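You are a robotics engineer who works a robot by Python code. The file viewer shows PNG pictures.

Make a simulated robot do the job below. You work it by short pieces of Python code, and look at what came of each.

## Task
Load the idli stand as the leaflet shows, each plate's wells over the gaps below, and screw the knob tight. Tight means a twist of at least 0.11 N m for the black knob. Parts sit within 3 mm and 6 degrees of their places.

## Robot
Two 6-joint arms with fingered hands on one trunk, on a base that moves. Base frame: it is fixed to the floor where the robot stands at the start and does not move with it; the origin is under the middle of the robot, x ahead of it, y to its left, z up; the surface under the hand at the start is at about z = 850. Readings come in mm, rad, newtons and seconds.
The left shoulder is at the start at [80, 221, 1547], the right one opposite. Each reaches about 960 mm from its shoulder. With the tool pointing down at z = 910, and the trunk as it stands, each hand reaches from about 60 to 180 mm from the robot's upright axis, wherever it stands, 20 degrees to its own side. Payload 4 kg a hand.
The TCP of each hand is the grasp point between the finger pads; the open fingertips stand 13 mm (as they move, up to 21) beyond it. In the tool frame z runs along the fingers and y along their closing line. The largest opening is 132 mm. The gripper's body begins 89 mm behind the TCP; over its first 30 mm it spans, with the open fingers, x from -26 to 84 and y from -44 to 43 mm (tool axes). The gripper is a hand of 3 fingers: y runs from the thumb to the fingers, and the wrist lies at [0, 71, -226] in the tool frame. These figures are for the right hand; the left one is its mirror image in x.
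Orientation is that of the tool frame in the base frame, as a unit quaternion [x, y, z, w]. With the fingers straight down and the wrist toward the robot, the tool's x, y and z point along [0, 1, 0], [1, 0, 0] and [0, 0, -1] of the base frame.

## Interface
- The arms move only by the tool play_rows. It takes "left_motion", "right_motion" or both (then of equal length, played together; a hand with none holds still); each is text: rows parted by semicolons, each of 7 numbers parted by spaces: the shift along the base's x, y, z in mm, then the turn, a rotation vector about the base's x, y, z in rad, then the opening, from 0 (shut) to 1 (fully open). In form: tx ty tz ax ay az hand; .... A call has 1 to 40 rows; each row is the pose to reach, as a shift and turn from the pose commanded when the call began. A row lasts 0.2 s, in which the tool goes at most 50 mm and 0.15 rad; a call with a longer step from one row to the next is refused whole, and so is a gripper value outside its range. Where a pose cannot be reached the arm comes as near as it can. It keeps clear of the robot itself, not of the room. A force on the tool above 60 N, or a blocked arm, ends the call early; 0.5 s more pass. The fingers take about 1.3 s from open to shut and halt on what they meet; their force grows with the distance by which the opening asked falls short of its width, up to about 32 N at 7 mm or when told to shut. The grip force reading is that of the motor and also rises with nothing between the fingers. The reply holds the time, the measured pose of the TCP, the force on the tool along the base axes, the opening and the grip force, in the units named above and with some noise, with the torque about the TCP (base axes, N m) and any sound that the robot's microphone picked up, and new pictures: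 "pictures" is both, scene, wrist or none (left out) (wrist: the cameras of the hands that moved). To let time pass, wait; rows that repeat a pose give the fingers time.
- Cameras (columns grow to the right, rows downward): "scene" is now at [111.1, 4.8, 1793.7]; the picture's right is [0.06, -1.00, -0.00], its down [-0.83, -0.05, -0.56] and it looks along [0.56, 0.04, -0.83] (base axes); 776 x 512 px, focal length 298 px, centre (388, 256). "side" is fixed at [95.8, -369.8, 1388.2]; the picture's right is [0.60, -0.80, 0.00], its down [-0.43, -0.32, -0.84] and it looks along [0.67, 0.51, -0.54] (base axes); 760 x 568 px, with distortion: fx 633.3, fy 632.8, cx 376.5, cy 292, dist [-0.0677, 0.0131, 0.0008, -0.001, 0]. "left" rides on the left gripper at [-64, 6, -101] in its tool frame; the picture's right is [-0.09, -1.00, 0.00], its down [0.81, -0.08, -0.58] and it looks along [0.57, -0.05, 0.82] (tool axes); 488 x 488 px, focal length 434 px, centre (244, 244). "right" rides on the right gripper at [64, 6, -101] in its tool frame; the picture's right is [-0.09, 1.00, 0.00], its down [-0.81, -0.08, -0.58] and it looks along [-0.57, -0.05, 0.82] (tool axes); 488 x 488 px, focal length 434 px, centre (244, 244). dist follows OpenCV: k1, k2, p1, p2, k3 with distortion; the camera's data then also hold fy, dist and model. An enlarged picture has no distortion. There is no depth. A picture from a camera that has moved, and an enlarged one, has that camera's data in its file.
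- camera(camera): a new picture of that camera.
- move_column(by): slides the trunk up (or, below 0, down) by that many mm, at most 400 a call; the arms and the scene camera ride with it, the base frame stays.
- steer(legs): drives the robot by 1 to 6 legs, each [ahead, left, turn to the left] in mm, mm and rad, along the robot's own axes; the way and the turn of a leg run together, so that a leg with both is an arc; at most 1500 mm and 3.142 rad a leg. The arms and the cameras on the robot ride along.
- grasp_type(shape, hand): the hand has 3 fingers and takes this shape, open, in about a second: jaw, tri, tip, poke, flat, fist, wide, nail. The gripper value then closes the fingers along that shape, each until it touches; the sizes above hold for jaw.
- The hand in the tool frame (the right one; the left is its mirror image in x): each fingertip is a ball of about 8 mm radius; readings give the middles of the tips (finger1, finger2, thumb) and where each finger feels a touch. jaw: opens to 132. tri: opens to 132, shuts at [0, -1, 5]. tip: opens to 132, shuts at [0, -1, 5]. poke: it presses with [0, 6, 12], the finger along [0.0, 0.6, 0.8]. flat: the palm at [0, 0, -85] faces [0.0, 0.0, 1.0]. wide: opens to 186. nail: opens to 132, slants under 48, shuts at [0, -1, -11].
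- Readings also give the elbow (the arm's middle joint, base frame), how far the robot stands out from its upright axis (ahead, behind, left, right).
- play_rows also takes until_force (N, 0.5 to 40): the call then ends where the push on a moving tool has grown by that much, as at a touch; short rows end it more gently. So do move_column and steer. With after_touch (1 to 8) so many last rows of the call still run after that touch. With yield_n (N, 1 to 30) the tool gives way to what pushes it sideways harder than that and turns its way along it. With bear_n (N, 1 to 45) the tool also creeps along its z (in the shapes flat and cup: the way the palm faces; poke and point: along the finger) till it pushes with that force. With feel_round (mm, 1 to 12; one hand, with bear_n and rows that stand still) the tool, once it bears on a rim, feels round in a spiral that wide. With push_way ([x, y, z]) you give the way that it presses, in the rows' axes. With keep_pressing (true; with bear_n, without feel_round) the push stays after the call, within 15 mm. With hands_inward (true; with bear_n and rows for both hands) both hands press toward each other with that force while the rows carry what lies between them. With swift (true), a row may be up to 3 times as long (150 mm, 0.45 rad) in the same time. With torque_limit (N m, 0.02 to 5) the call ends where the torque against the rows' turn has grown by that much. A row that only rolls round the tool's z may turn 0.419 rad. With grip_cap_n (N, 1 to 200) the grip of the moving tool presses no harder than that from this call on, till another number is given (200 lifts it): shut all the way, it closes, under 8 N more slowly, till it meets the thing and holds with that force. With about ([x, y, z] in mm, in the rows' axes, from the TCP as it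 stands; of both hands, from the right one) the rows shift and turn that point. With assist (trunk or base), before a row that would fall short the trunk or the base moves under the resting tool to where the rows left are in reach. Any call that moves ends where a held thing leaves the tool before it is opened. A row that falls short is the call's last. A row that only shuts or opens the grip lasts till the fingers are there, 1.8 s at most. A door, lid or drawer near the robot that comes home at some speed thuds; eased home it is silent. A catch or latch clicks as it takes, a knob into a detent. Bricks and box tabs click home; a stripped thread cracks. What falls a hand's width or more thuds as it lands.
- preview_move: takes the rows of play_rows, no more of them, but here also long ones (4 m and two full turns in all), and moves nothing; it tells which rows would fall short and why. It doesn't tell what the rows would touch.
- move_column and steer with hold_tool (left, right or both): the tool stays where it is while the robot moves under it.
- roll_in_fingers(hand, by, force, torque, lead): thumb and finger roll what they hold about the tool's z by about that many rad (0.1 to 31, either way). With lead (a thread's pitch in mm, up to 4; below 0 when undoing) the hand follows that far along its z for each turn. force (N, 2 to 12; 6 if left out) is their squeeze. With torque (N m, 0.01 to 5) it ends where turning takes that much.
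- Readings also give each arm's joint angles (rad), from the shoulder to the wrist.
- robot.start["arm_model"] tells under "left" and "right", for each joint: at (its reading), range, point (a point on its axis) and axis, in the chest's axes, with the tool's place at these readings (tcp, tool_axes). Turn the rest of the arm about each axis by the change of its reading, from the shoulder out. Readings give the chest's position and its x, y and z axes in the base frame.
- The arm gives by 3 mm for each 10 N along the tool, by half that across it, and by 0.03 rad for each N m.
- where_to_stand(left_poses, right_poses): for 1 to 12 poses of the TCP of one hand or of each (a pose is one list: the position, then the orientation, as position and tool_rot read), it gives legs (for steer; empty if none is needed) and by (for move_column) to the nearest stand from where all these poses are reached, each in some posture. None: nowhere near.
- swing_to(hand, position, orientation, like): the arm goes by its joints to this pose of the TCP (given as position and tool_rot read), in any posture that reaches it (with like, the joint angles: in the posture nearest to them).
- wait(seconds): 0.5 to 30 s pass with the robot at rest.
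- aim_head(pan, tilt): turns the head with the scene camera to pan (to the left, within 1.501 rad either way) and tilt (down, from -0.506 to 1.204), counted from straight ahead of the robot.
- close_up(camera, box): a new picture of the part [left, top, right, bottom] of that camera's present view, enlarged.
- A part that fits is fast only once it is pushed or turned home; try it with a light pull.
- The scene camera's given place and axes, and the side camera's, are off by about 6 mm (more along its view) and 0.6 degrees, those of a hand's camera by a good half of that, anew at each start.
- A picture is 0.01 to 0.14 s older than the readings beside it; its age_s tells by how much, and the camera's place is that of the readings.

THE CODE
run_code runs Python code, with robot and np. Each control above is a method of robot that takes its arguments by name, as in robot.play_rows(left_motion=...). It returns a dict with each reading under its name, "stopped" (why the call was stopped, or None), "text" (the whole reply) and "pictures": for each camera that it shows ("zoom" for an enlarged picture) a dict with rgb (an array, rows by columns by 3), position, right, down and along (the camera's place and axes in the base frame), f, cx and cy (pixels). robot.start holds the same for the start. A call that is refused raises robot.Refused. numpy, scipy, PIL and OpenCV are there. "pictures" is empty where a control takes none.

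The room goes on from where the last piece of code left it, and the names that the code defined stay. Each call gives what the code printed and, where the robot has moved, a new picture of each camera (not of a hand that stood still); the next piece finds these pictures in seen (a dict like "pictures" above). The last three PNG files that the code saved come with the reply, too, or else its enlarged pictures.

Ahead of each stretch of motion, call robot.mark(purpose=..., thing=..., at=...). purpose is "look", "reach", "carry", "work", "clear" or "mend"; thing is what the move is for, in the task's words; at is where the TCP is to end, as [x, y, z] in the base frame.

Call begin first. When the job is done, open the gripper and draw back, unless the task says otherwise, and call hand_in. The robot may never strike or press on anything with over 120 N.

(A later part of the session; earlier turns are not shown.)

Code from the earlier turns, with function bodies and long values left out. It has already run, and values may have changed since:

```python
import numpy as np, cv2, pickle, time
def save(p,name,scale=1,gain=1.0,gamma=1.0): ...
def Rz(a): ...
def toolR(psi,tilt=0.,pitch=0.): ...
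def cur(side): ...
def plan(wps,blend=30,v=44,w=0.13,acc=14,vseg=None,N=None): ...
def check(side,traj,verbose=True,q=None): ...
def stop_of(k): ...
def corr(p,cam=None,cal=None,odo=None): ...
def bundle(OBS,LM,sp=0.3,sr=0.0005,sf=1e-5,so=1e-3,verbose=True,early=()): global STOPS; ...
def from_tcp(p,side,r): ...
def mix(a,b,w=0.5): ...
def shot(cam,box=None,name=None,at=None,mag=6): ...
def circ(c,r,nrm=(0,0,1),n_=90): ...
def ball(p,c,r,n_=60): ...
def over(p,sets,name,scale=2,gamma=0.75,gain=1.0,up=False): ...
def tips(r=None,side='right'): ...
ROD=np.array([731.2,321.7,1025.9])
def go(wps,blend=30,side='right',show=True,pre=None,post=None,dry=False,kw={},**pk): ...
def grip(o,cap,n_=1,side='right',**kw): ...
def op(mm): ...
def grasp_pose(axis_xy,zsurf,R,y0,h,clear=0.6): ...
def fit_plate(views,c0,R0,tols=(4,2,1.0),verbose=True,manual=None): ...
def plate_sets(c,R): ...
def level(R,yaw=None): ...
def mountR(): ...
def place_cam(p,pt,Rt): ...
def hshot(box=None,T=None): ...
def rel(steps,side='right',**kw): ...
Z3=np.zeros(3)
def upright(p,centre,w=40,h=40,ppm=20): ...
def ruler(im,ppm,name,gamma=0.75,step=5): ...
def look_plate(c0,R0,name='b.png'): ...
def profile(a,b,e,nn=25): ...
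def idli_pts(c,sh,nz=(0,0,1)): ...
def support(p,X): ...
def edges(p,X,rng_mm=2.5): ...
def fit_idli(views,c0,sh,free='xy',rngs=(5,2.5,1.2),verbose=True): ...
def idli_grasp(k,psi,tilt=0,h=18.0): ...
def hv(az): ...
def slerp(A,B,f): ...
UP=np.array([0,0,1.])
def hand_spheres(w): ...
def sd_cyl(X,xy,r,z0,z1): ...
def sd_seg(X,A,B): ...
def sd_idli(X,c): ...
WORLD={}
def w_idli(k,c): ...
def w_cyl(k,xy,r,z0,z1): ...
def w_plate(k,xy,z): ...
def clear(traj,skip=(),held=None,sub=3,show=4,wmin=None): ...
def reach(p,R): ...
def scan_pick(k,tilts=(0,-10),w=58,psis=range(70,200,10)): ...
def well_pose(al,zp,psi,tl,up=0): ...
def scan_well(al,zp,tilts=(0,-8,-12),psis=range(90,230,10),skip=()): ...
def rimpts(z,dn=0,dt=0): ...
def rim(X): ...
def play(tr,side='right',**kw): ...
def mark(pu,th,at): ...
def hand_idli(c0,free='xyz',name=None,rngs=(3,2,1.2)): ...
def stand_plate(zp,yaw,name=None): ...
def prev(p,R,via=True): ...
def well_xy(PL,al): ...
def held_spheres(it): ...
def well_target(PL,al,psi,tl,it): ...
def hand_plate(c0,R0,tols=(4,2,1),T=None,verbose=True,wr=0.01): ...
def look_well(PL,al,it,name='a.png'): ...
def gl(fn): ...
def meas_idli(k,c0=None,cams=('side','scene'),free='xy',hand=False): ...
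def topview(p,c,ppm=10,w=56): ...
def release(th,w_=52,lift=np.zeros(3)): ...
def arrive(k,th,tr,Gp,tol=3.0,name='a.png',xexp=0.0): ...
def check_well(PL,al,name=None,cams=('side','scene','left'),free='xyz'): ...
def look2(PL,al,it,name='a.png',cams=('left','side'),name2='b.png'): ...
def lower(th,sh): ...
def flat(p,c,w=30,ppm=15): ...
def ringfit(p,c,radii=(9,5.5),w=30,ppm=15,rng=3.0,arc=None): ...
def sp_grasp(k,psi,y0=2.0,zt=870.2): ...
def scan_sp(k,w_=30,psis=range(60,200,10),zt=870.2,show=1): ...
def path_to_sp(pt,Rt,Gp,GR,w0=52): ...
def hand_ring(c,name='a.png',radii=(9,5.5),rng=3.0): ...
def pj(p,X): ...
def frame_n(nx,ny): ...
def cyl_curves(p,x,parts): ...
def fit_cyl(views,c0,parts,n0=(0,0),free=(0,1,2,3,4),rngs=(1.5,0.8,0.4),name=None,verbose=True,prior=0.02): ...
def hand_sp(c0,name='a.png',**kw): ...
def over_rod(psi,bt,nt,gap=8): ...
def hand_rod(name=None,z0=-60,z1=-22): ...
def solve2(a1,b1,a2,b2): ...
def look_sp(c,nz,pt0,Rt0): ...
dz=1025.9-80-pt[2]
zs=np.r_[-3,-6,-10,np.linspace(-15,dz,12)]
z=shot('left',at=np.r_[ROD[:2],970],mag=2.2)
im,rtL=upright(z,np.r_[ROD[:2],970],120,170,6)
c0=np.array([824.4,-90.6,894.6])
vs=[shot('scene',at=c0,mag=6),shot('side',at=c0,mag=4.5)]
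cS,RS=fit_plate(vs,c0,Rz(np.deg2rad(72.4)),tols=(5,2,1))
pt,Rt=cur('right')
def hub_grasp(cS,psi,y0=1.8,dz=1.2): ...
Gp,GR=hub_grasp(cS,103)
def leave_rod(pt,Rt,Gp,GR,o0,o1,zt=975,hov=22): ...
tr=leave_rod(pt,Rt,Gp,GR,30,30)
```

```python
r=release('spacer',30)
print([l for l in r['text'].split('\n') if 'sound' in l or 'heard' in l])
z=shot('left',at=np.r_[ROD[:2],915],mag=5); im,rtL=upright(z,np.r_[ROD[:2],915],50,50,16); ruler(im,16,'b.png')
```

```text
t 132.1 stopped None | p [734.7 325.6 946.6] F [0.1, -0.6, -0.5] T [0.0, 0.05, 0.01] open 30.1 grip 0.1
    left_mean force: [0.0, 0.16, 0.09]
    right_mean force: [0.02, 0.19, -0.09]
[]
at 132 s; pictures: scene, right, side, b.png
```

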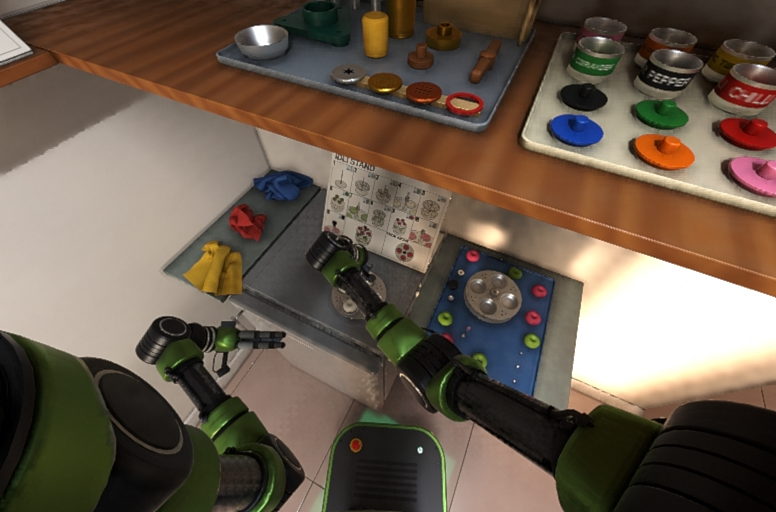

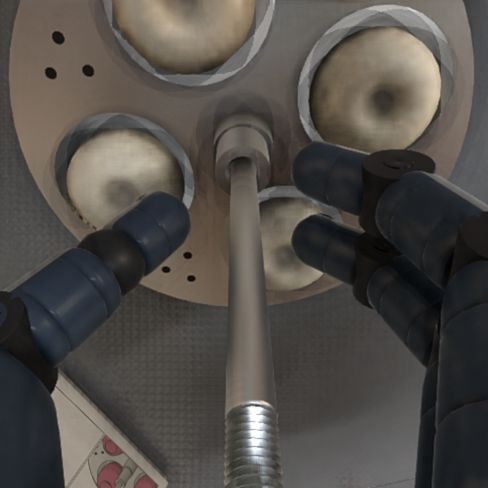

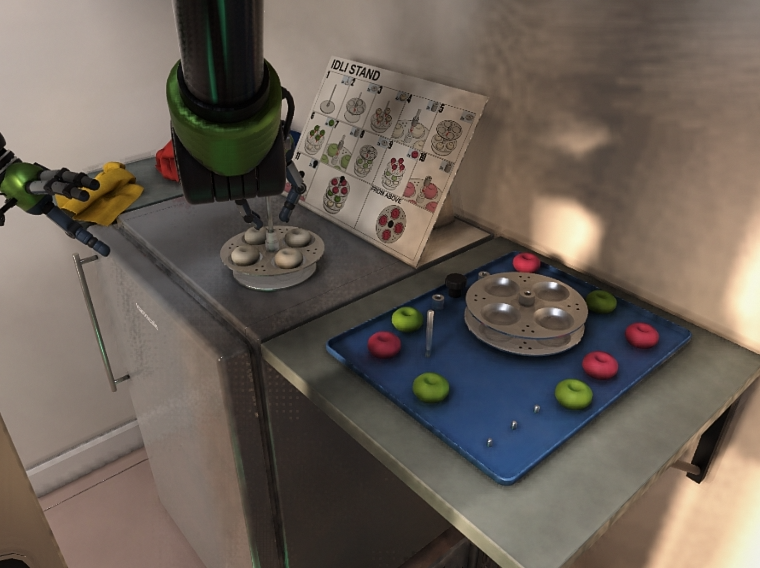

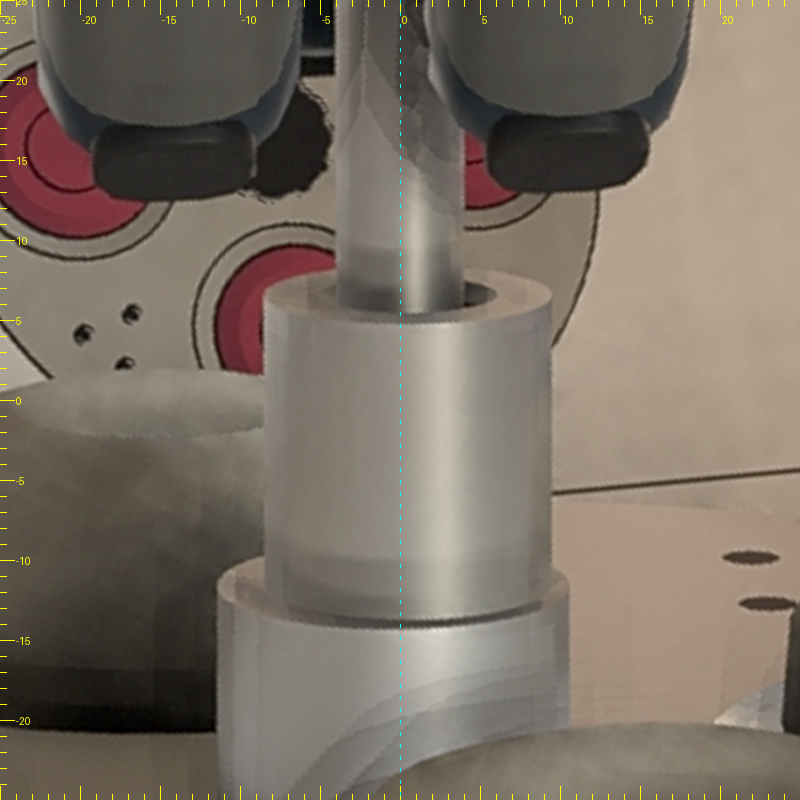

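```python
mark('reach','plate',Gp)
r=play(tr)
ch,Rh=hand_plate(cS,RS); pt,Rt=cur('right'); e_=Rt.T@(ch+15*Rh[:,2]-pt); print('hub top in tool',e_)
over(hshot(),plate_sets(ch,Rh),'a.png',2)
c,R=stand_plate(888.3,74.5)
```

```text
right 15 rows; max err 0.0 min margin 0.22 max dq 0.12 min elbow 1.15 end q [ 0.03  0.27  0.    1.47 -0.7  -1.64 -1.75]
t 136.2 stopped None | p [825.6 -94.3 930.1] F [0.1, 0.2, 0.7] T [0.0, -0.01, -0.02] open 31.0 grip 0.1
   off [ 0.33 -2.08 -2.54] [-1.76 -2.21 -4.47]
plate c [826.44 -90.1  894.4 ] normal(deg) [-0.04 -0.31] wells at 72.5 n [2, 3, 0, 3, 3] rms 0.05
hub top in tool [-1.68  3.88 20.7 ]
plate c [731.33 322.37 888.34] normal(deg) [0.02 0.  ] wells at 74.6 n [11, 8] rms 0.11
at 136 s; pictures: scene, right, side, a.png
```

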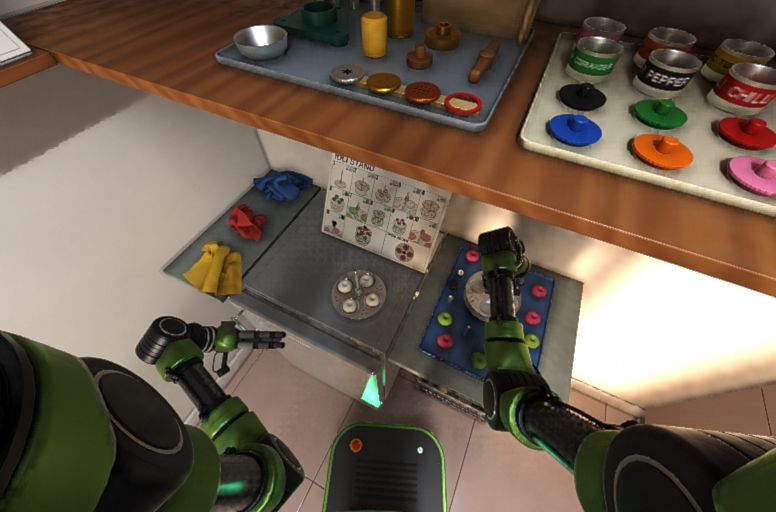

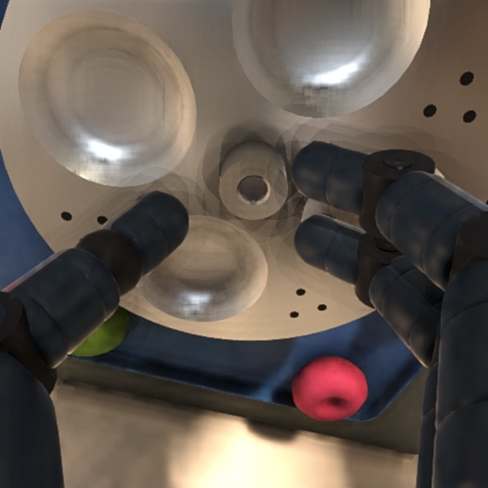

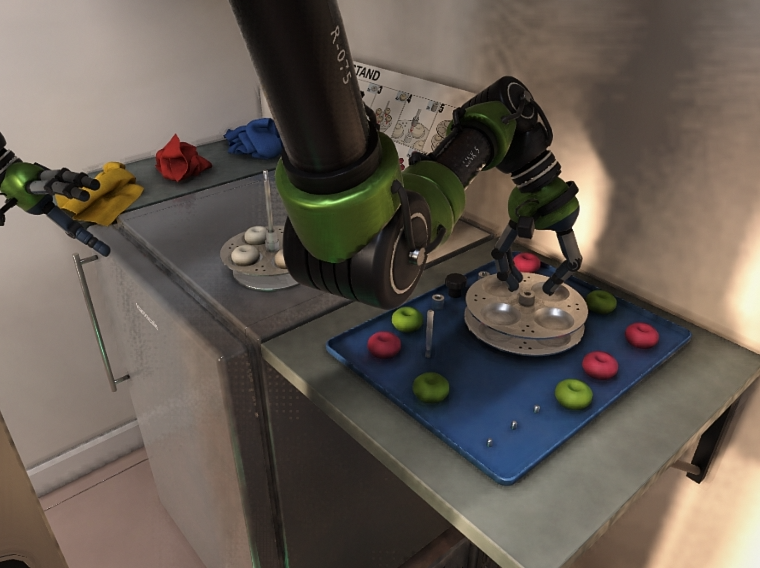

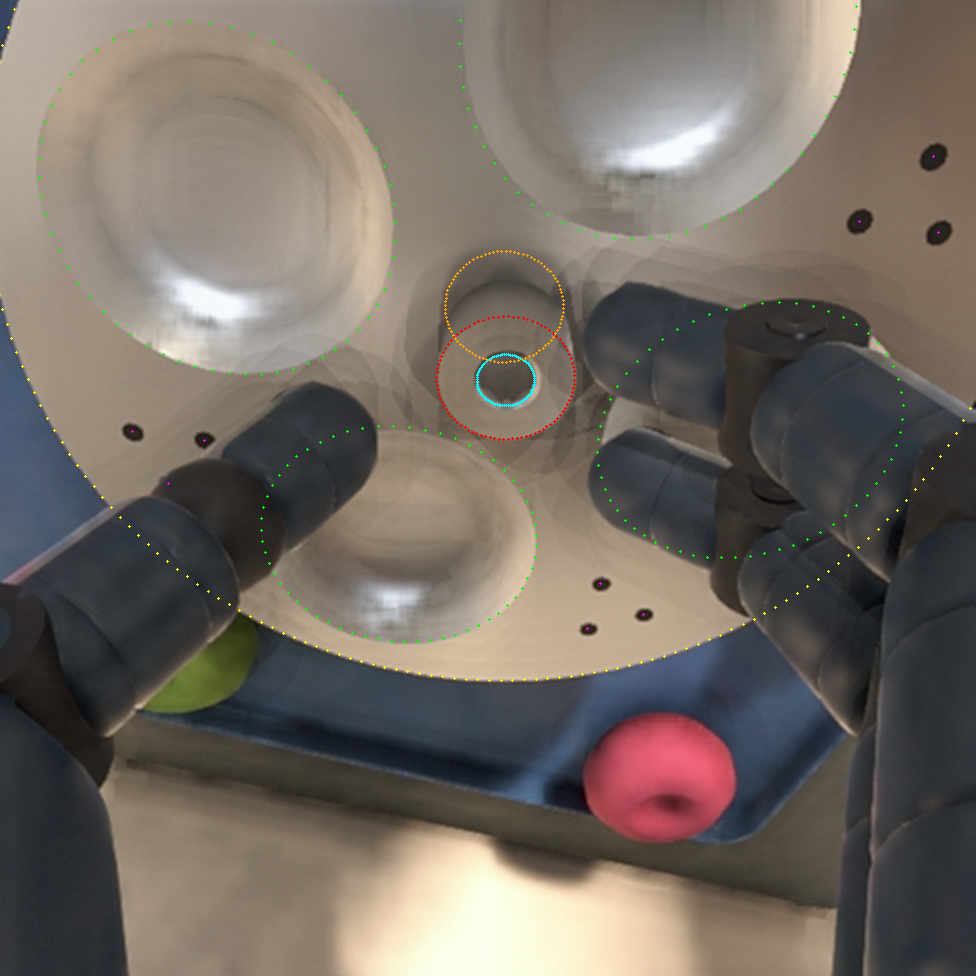

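```python
sh=Rt@(e_-np.array([0,1.8,1.5])); o_=op(30)
r=rel([(sh*[0.9,0.9,0.3],Z3,o_),(sh*[1,1,0.7],Z3,o_),(sh,Z3,o_)],until_force=2)
ch,Rh=hand_plate(ch,Rh); pt,Rt=cur('right'); e_=Rt.T@(ch+15*Rh[:,2]-pt); print('hub top in tool',e_)
z=shot('side',at=cS+UP*10,mag=9); save(z,'b.png',1.2,gamma=0.75)
```

```text
t 137.5 stopped None | p [825.3 -91.5 913.5] F [1.1, 0.3, 0.0] T [0.0, 0.0, 0.0] open 31.0 grip 0.0
plate c [824.23 -92.44 896.46] normal(deg) [ 1.52 -2.16] wells at 73.5 n [2, 1, 2, 3, 3] rms 0.17
hub top in tool [ 0.99 -1.32  2.06]
at 137 s; pictures: scene, right, side, b.png
```

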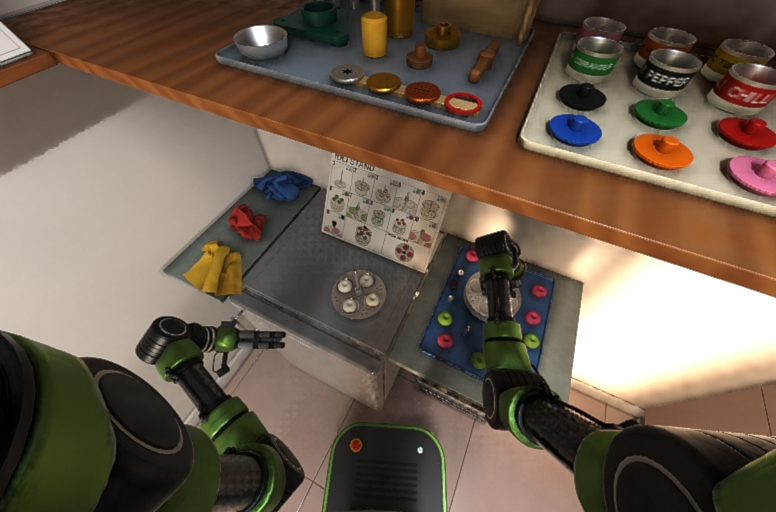

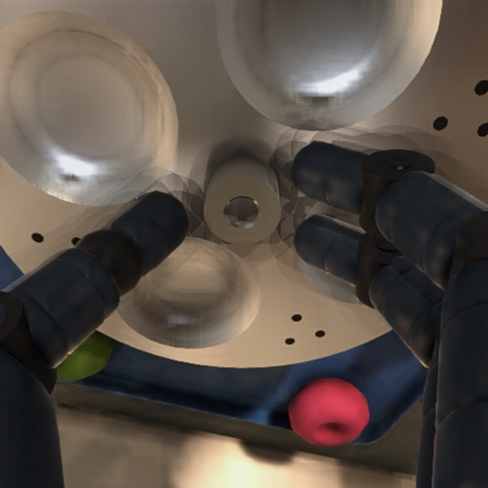

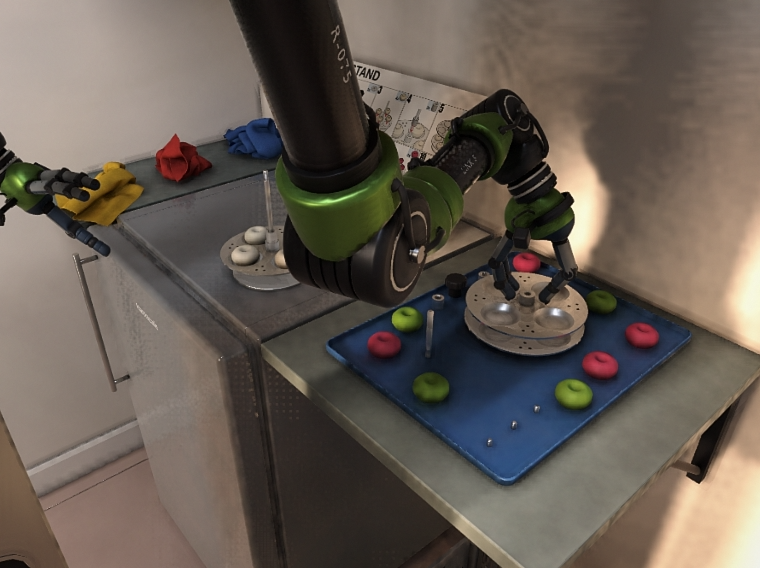

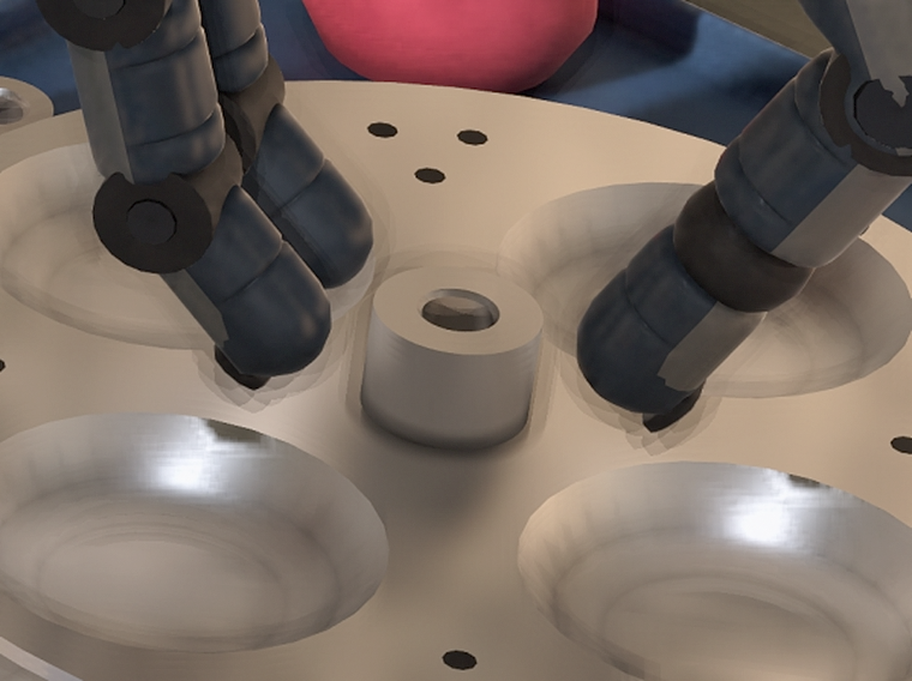

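```python
HUBP=[('ring',11,0,'all'),('ring',4.6,0,'all'),('ring',11,-15,'near'),('side',11,-1,-13)]
def hand_hub(c0,name='a.png',**kw):
    z=hshot([175,135,315,275]); c,nz=fit_cyl([z],c0,HUBP,name=name,**kw); pt,Rt=cur('right'); e=Rt.T@(c-pt); print('   hub top in tool',e); return c,nz,e
c,nz,e_=hand_hub(pt+Rt@np.array([0.3,0.5,3.5]),free=(0,1,2),rngs=(2.5,1.5,0.8,0.4))
ch,Rh=hand_plate(c-UP*15,RS,wr=1.0,tols=(2,1,0.6)); print(Rt.T@(ch+15*Rh[:,2]-pt))
```

```text
cyl [824.68 -90.93 909.6 ] tilt deg [0. 0.] inl 90 of 141 med 0.038
   hub top in tool [0.49 0.7  3.89]
plate c [824.55 -90.93 894.95] normal(deg) [-0.11 -0.18] wells at 72.4 n [1, 1, 1, 3, 3] rms 0.01
[0.65 0.69 3.55]
at 137 s; pictures: a.png
```

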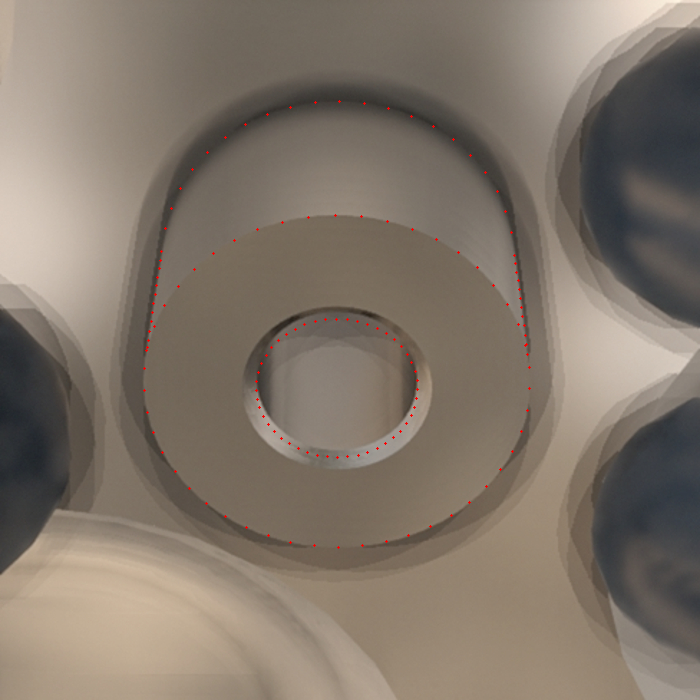

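```python
HUBP=[('ring',11,0,'all'),('ring',5.35,0,'all'),('ring',11,-15,'near'),('side',11,-1,-13)]
sh=Rt@np.array([0.4,-0.8,2.2])
r=rel([(sh,Z3,o_)],until_force=2)
c,nz,e_=hand_hub(c,None,free=(0,1,2),rngs=(2.5,1.5,0.8,0.4))
if abs(e_[0])<1.3 and abs(e_[1]-1.8)<1.5 and -0.2<e_[2]<2.2:
    r=grip(0,7.5)
    c,nz,e_=hand_hub(c,'a.png',rngs=(2.5,1.5,0.8,0.4))
```

```text
t 138.1 stopped None | p [826.1 -91.3 911.1] F [0.4, 1.1, -0.7] T [-0.01, 0.02, 0.01] open 31.0 grip 0.0
   cyl [825.39 -89.93 910.2 ] tilt deg [0. 0.] inl 125 of 139 med 0.028
   hub top in tool [0.39 1.49 0.9 ]
t 139.6 stopped None | p [826.4 -91.3 911.2] F [0.0, 1.3, -1.3] T [0.01, 0.0, 0.0] open 13.2 grip 4.1
    left_mean force: [0.24, -0.06, 0.07]
    right_mean force: [0.15, 0.04, 0.12]
    right_touch: [[7.1, 9.0, 4.9], [-5.5, 8.4, 5.8], [-1.0, -8.5, 3.8]]
   tips [[11.4, 15.1, 5.1], [-11.5, 11.5, 6.3], [0.4, -17.0, 4.0]]
   cyl [826.12 -90.12 909.42] tilt deg [-1.44 -0.47] inl 113 of 136 med 0.047
   hub top in tool [0.02 1.21 1.78]
at 140 s; pictures: scene, right, side, a.png
```

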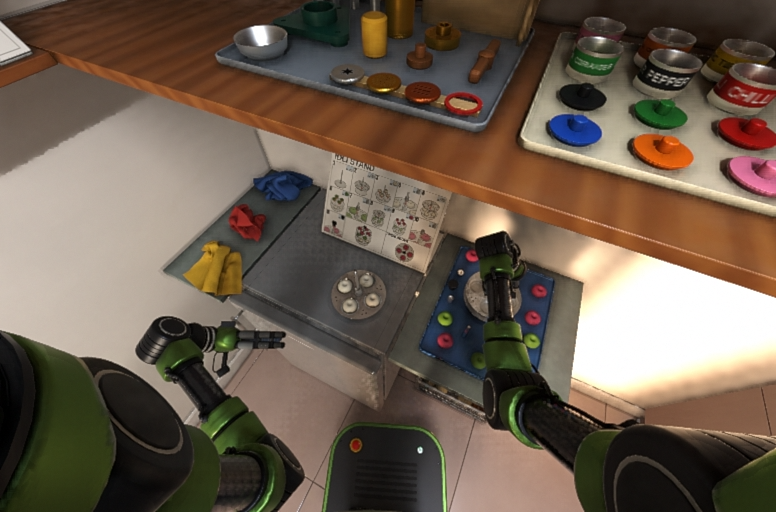

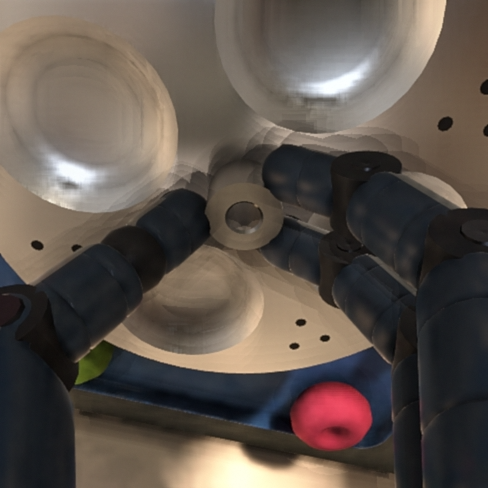

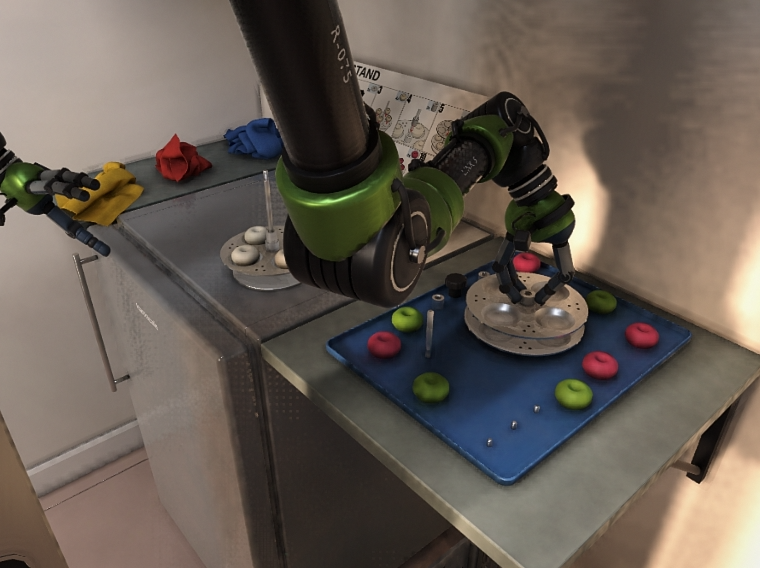

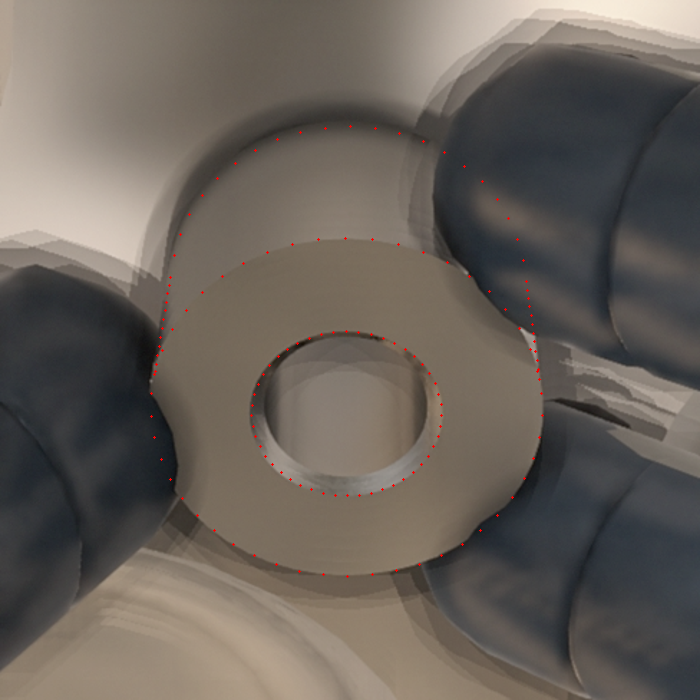

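```python
mark('carry','plate',np.r_[ROD[:2],950.5])
r=rel([(Z3,Z3,0),(UP*3,Z3,0),(UP*11,Z3,0),(UP*22,Z3,0),(UP*30,Z3,0)]); print(r['right_fingertips'])
pt,Rt=cur('right'); c0=pt+Rt@np.array([0.4,1.3,16.2])
sd=shot('side',at=c0,mag=4.5); cs_,Rs_=fit_plate([sd],c0,RS,tols=(4,2,1))
ch,Rh=hand_plate(c0,Rs_,tols=(2.5,1.2,0.6)); print('hub in tool',Rt.T@(ch+15*Rh[:,2]-pt),'n',Rt.T@Rh[:,2]*1000)
over(hshot(),plate_sets(ch,Rh),'a.png',2)
```

```text
t 141.1 stopped None | p [824.8 -91.9 939.9] F [-0.5, -0.4, -0.8] T [-0.01, -0.02, -0.02] open 12.7 grip 7.3
    right_touch: [[7.6, 8.9, 5.6], [-7.3, 8.4, 5.5], [-1.5, -8.4, 3.9]]
[[12.5, 14.4, 5.2], [-11.7, 12.8, 5.4], [-0.4, -16.8, 4.2]]
plate c [823.72 -91.92 924.32] normal(deg) [-1.14  0.85] wells at 75.1 n [11] rms 0.02
plate c [824.07 -90.7  924.36] normal(deg) [-1.1   0.64] wells at 75.2 n [1, 1, 1, 3, 3] rms 0.01
hub in tool [0.69 1.56 0.53] n [  14.46   12.89 -999.81]
at 141 s; pictures: scene, right, side, a.png
```

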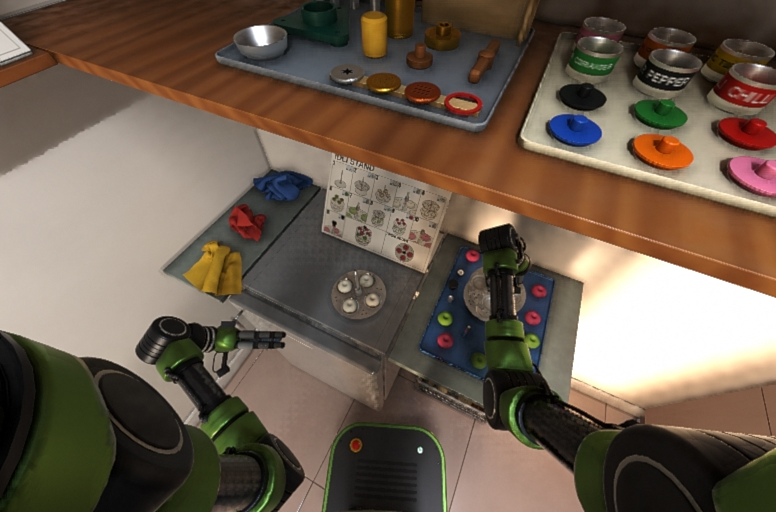

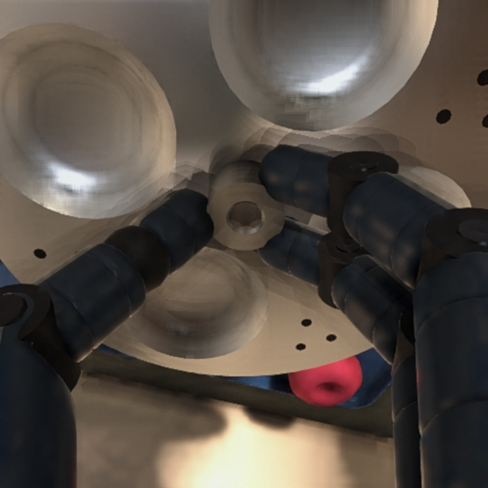

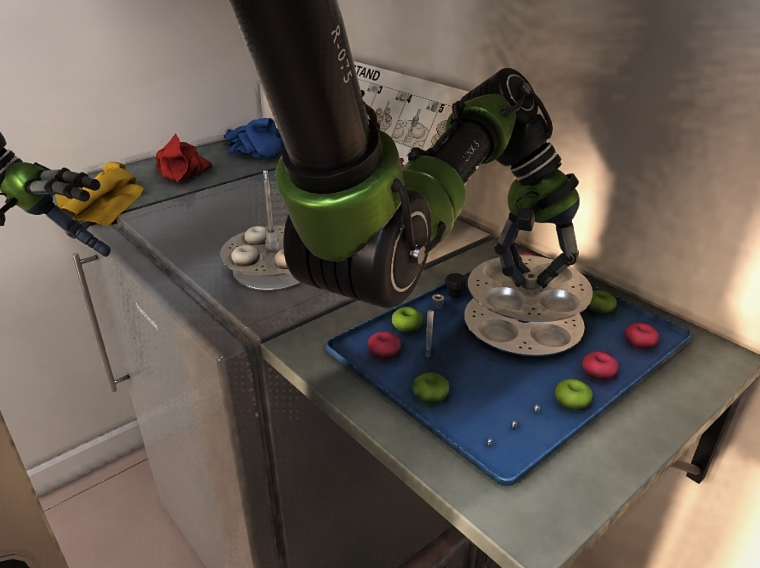

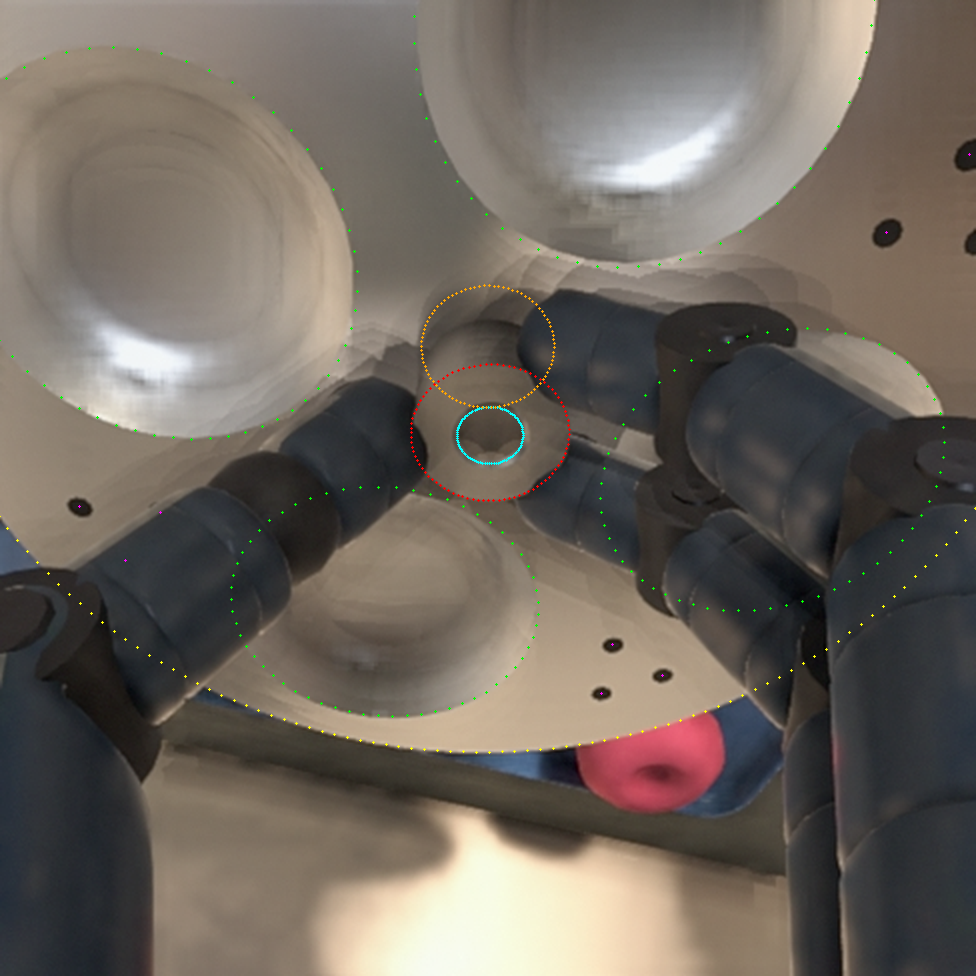

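```python
for k in ('stackA','stackAhub'): WORLD.pop(k,None)
def plate_over(ch,Rh,yaw_deg,gap=8,psi_near=150):
    pt,Rt=cur('right'); Q=level(Rh); R2=Q@Rh; y0=np.rad2deg(np.arctan2(R2[1,0],R2[0,0])); ps=np.rad2deg(np.arctan2(Rt[1,1],Rt[0,1]))%360
    d_=(yaw_deg-y0)%90; d_+=90*np.round((psi_near-ps-d_)/90); TR=Rz(np.deg2rad(d_))@Q@Rt
    bt=Rt.T@(ch-13*Rh[:,2]-pt); print('turn by %.1f, psi %.1f'%(d_,ps+d_)); return ROD+UP*gap-TR@bt,TR,bt
def plate_spheres(ch,Rh):
    pt,Rt=cur('right'); L=[]
    for rr,dz,rad,m in ((82,-2,4,60),(66,-5,7,36),(50,-6,7.5,30),(35,-5,7,24),(20,-2,4,16),(5,-7,6,6)):
        for a in np.linspace(0,2*np.pi,m,endpoint=False): L.append(np.r_[Rt.T@(ch+Rh@np.array([rr*np.cos(a),rr*np.sin(a),dz])-pt),rad])
    return np.array(L)
YAW2=74.55+45
Tp,TR,bt=plate_over(ch,Rh,YAW2); HS=plate_spheres(ch,Rh); print(Tp)
wps=[(pt,Rt,0),(pt+UP*35+hv(110)*8,slerp(Rt,TR,0.1),0),(Tp+hv(280)*150+UP*7,TR,0),(Tp+hv(280)*25+UP*7,TR,0),(Tp,TR,0)]
tr=plan(wps,blend=[(25,60),(70,50),14],vseg=[24,38,36,15],acc=10)
for p,R,o in tr: print(p,round(np.rad2deg(np.arctan2(R[1,1],R[0,1]))%360,1))
clear(tr[1:],skip=('floor',),held=HS); o=check('right',tr)
```

```text
turn by 44.4, psi 147.1
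[ 732.9   321.44 1062.4 ]
[824.31 -90.55 946.19] 103.5
[822.66 -85.22 960.58] 105.6
[818.51 -69.33 975.71] 109.0
[813.62 -49.75 986.65] 112.4
[807.23 -23.74 997.1 ] 116.6
[ 799.23    8.99 1009.09] 121.6
[ 791.12   42.16 1021.23] 126.8
[ 783.01   75.33 1033.38] 131.9
[ 774.89  108.5  1045.53] 137.0
[ 766.91  142.08 1056.59] 141.7
[ 759.56  175.33 1064.59] 145.1
[ 752.86  208.71 1068.93] 146.9
[ 746.85  242.3  1069.4 ] 147.1
[ 742.01  269.76 1069.4 ] 147.1
[ 738.75  288.26 1069.27] 147.1
[ 736.28  302.24 1067.52] 147.1
[ 733.98  315.31 1064.14] 147.1
[ 732.9   321.44 1062.4 ] 147.1
   clear: rod-held 7.9 @16.0; stackBhub-held 50.3 @0.0; tall-held 58.0 @2.3; knob-held 58.7 @0.0
right 18 rows; max err 0.0 min margin 0.16 max dq 0.07 min elbow 1.38 end q [-0.75  0.57  0.    1.38 -0.71 -1.83 -1.88]
at 141 s; pictures: none, as the robot has not moved
```

```python
Lc_=(Rt.T@(ch-pt),Rt.T@Rh)
r=play(tr); print(r['right_fingertips'])
def look_pl():
    global Lc_
    pt,Rt=cur('right'); c0=pt+Rt@Lc_[0]; R0=Rt@Lc_[1]
    ch,Rh=hand_plate(c0,R0,tols=(2.5,1.2,0.6)); Lc_=(Rt.T@(ch-pt),Rt.T@Rh); print('hub in tool',Rt.T@(ch+15*Rh[:,2]-pt),'n',Rt.T@Rh[:,2]*1000,' rod - bottom by reading',ROD-(ch-13*Rh[:,2]))
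    z=shot('left',at=ROD,mag=6); im,rtL=upright(z,ROD+UP*5,50,44); ruler(im,20,'b.png')
    sd=shot('side',at=c0,mag=5); over(sd,plate_sets(ch,Rh),'c.png',1.2)
    try:
        c,R=fit_plate([sd],ch,Rh,tols=(4,2,1)); print('side lateral, rod - bottom',(ROD-(c-13*R[:,2]))@np.array([0.736,-0.677,0]))
    except Exception as e: print('side',e)
    return ch,Rh
ch,Rh=look_pl()
```

```text
right 18 rows; max err 0.0 min margin 0.16 max dq 0.07 min elbow 1.38 end q [-0.75  0.57  0.    1.38 -0.71 -1.83 -1.88]
t 145.3 stopped None | p [ 734.1  322.8 1061.9] F [-0.9, 0.0, -1.3] T [0.01, -0.01, -0.05] open 12.7 grip 6.7
    right_touch: [[7.4, 9.4, 4.6], [-6.9, 7.6, 5.1], [-1.9, -8.8, 4.1]]
   off [ 1.2   1.36 -0.5 ] [ 0.05 -0.96 -0.75]
[[12.5, 14.4, 5.2], [-11.7, 12.8, 5.4], [-0.4, -16.8, 4.2]]
plate c [ 732.44  323.17 1046.25] normal(deg) [0.02 0.25] wells at 30.2 n [0, 1, 1, 3, 3] rms 0.01
hub in tool [0.52 1.61 0.67] n [   9.97   14.23 -999.85]  rod - bottom by reading [-1.24 -1.41 -7.35]
plate c [ 732.48  321.95 1046.77] normal(deg) [-0.17  0.26] wells at 30.2 n [6] rms 0.02
side lateral, rod - bottom -0.8457552677504293
at 145 s; pictures: scene, right, side, b.png, c.png
```

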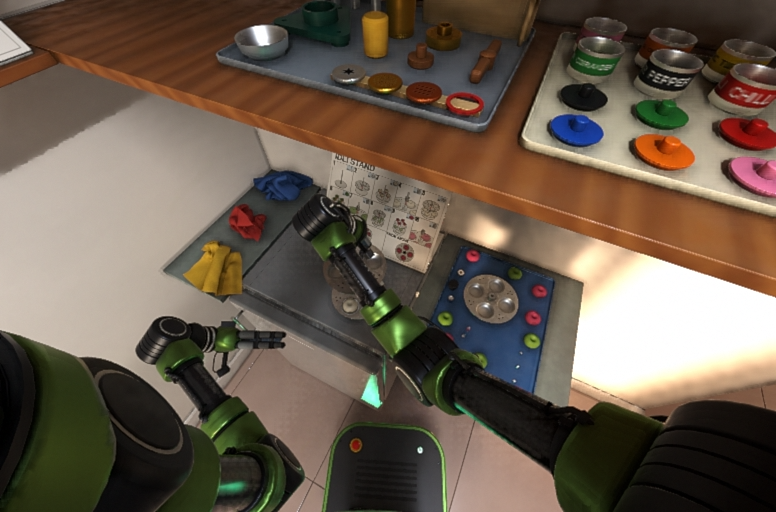

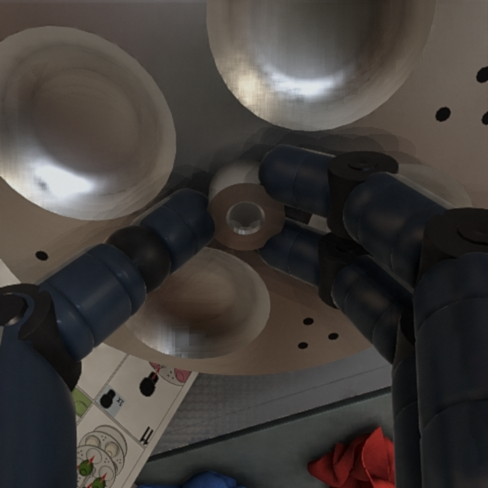

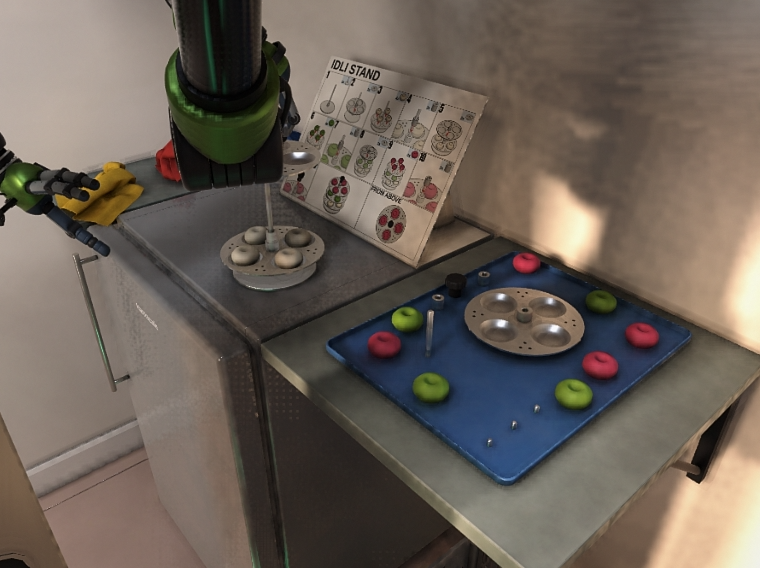

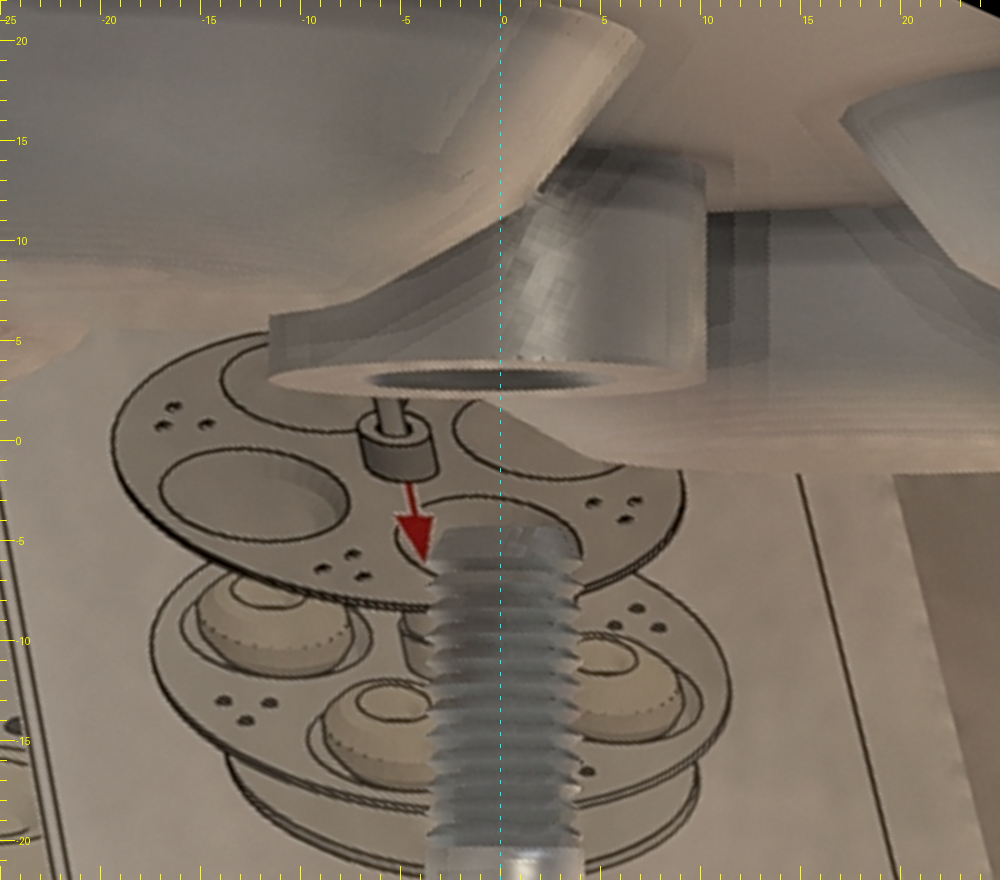

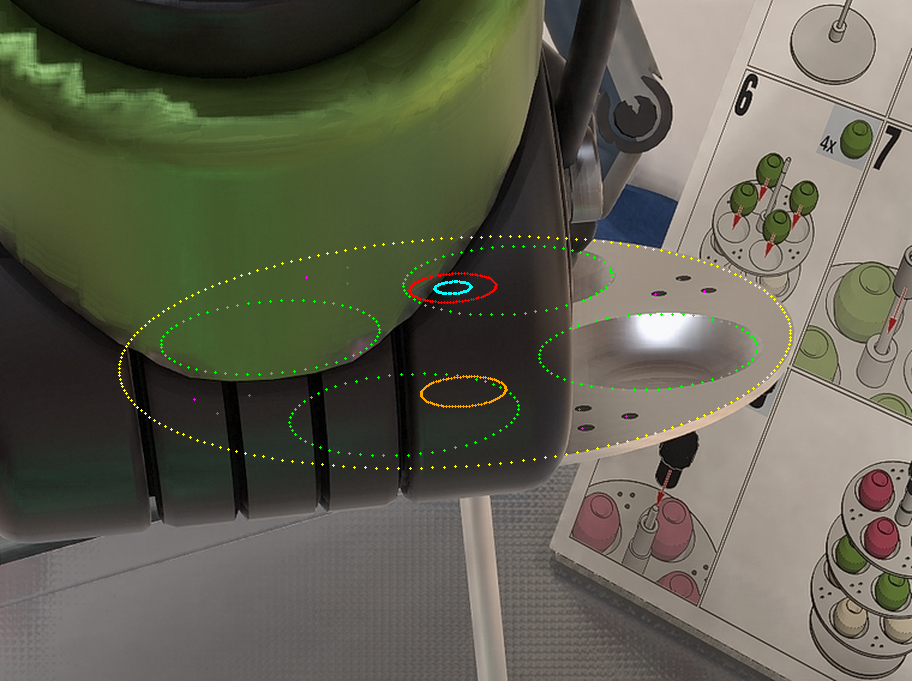

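```python
pt,Rt=cur('right')
dz=934.3-1046.5
zs=np.r_[-3,-7,-11,np.linspace(-17,dz+5,13),dz+2,dz,dz-2,dz-4]
rv=np.array([0,0,np.deg2rad(-0.6)])
r=rel([(np.array([-1.2,-0.2,z_]),rv,0) for z_ in zs],until_force=3)
pt,Rt=cur('right'); ch,Rh=hand_plate(pt+Rt@Lc_[0],Rt@Lc_[1],tols=(2.5,1.2,0.6)); print('hub in tool',Rt.T@(ch+15*Rh[:,2]-pt))
sd=shot('side',at=ch,mag=5); c,R=fit_plate([sd],ch,Rh,tols=(4,2,1)); over(sd,plate_sets(c,R),'c.png',1.2)
z=shot('left',at=np.r_[ROD[:2],920],mag=4); im,rtL=upright(z,np.r_[ROD[:2],920],70,60,14); ruler(im,14,'b.png')
```

```text
t 151.2 stopped stopped in row 20 (right hand): the force on the tool changed by as much as was asked; the commanded pose now lies on the row's line, as far along as the tool got | p [732.3 322.5 950.5] F [0.2, -0.7, 1.8] T [0.0, 0.02, -0.01] open 12.8 grip 7.5
    right_touch: [[7.7, 9.5, 4.0], [-6.9, 6.6, 5.8], [0.0, -9.0, 4.3]]
plate c [730.88 322.8  935.17] normal(deg) [0.38 0.06] wells at 30.2 n [0, 1, 1, 3, 3] rms 0.01
hub in tool [0.46 1.28 0.36]
plate c [730.36 321.44 934.71] normal(deg) [0.32 0.08] wells at 30.3 n [9] rms 0.03
at 151 s; pictures: scene, right, side, c.png, b.png
```

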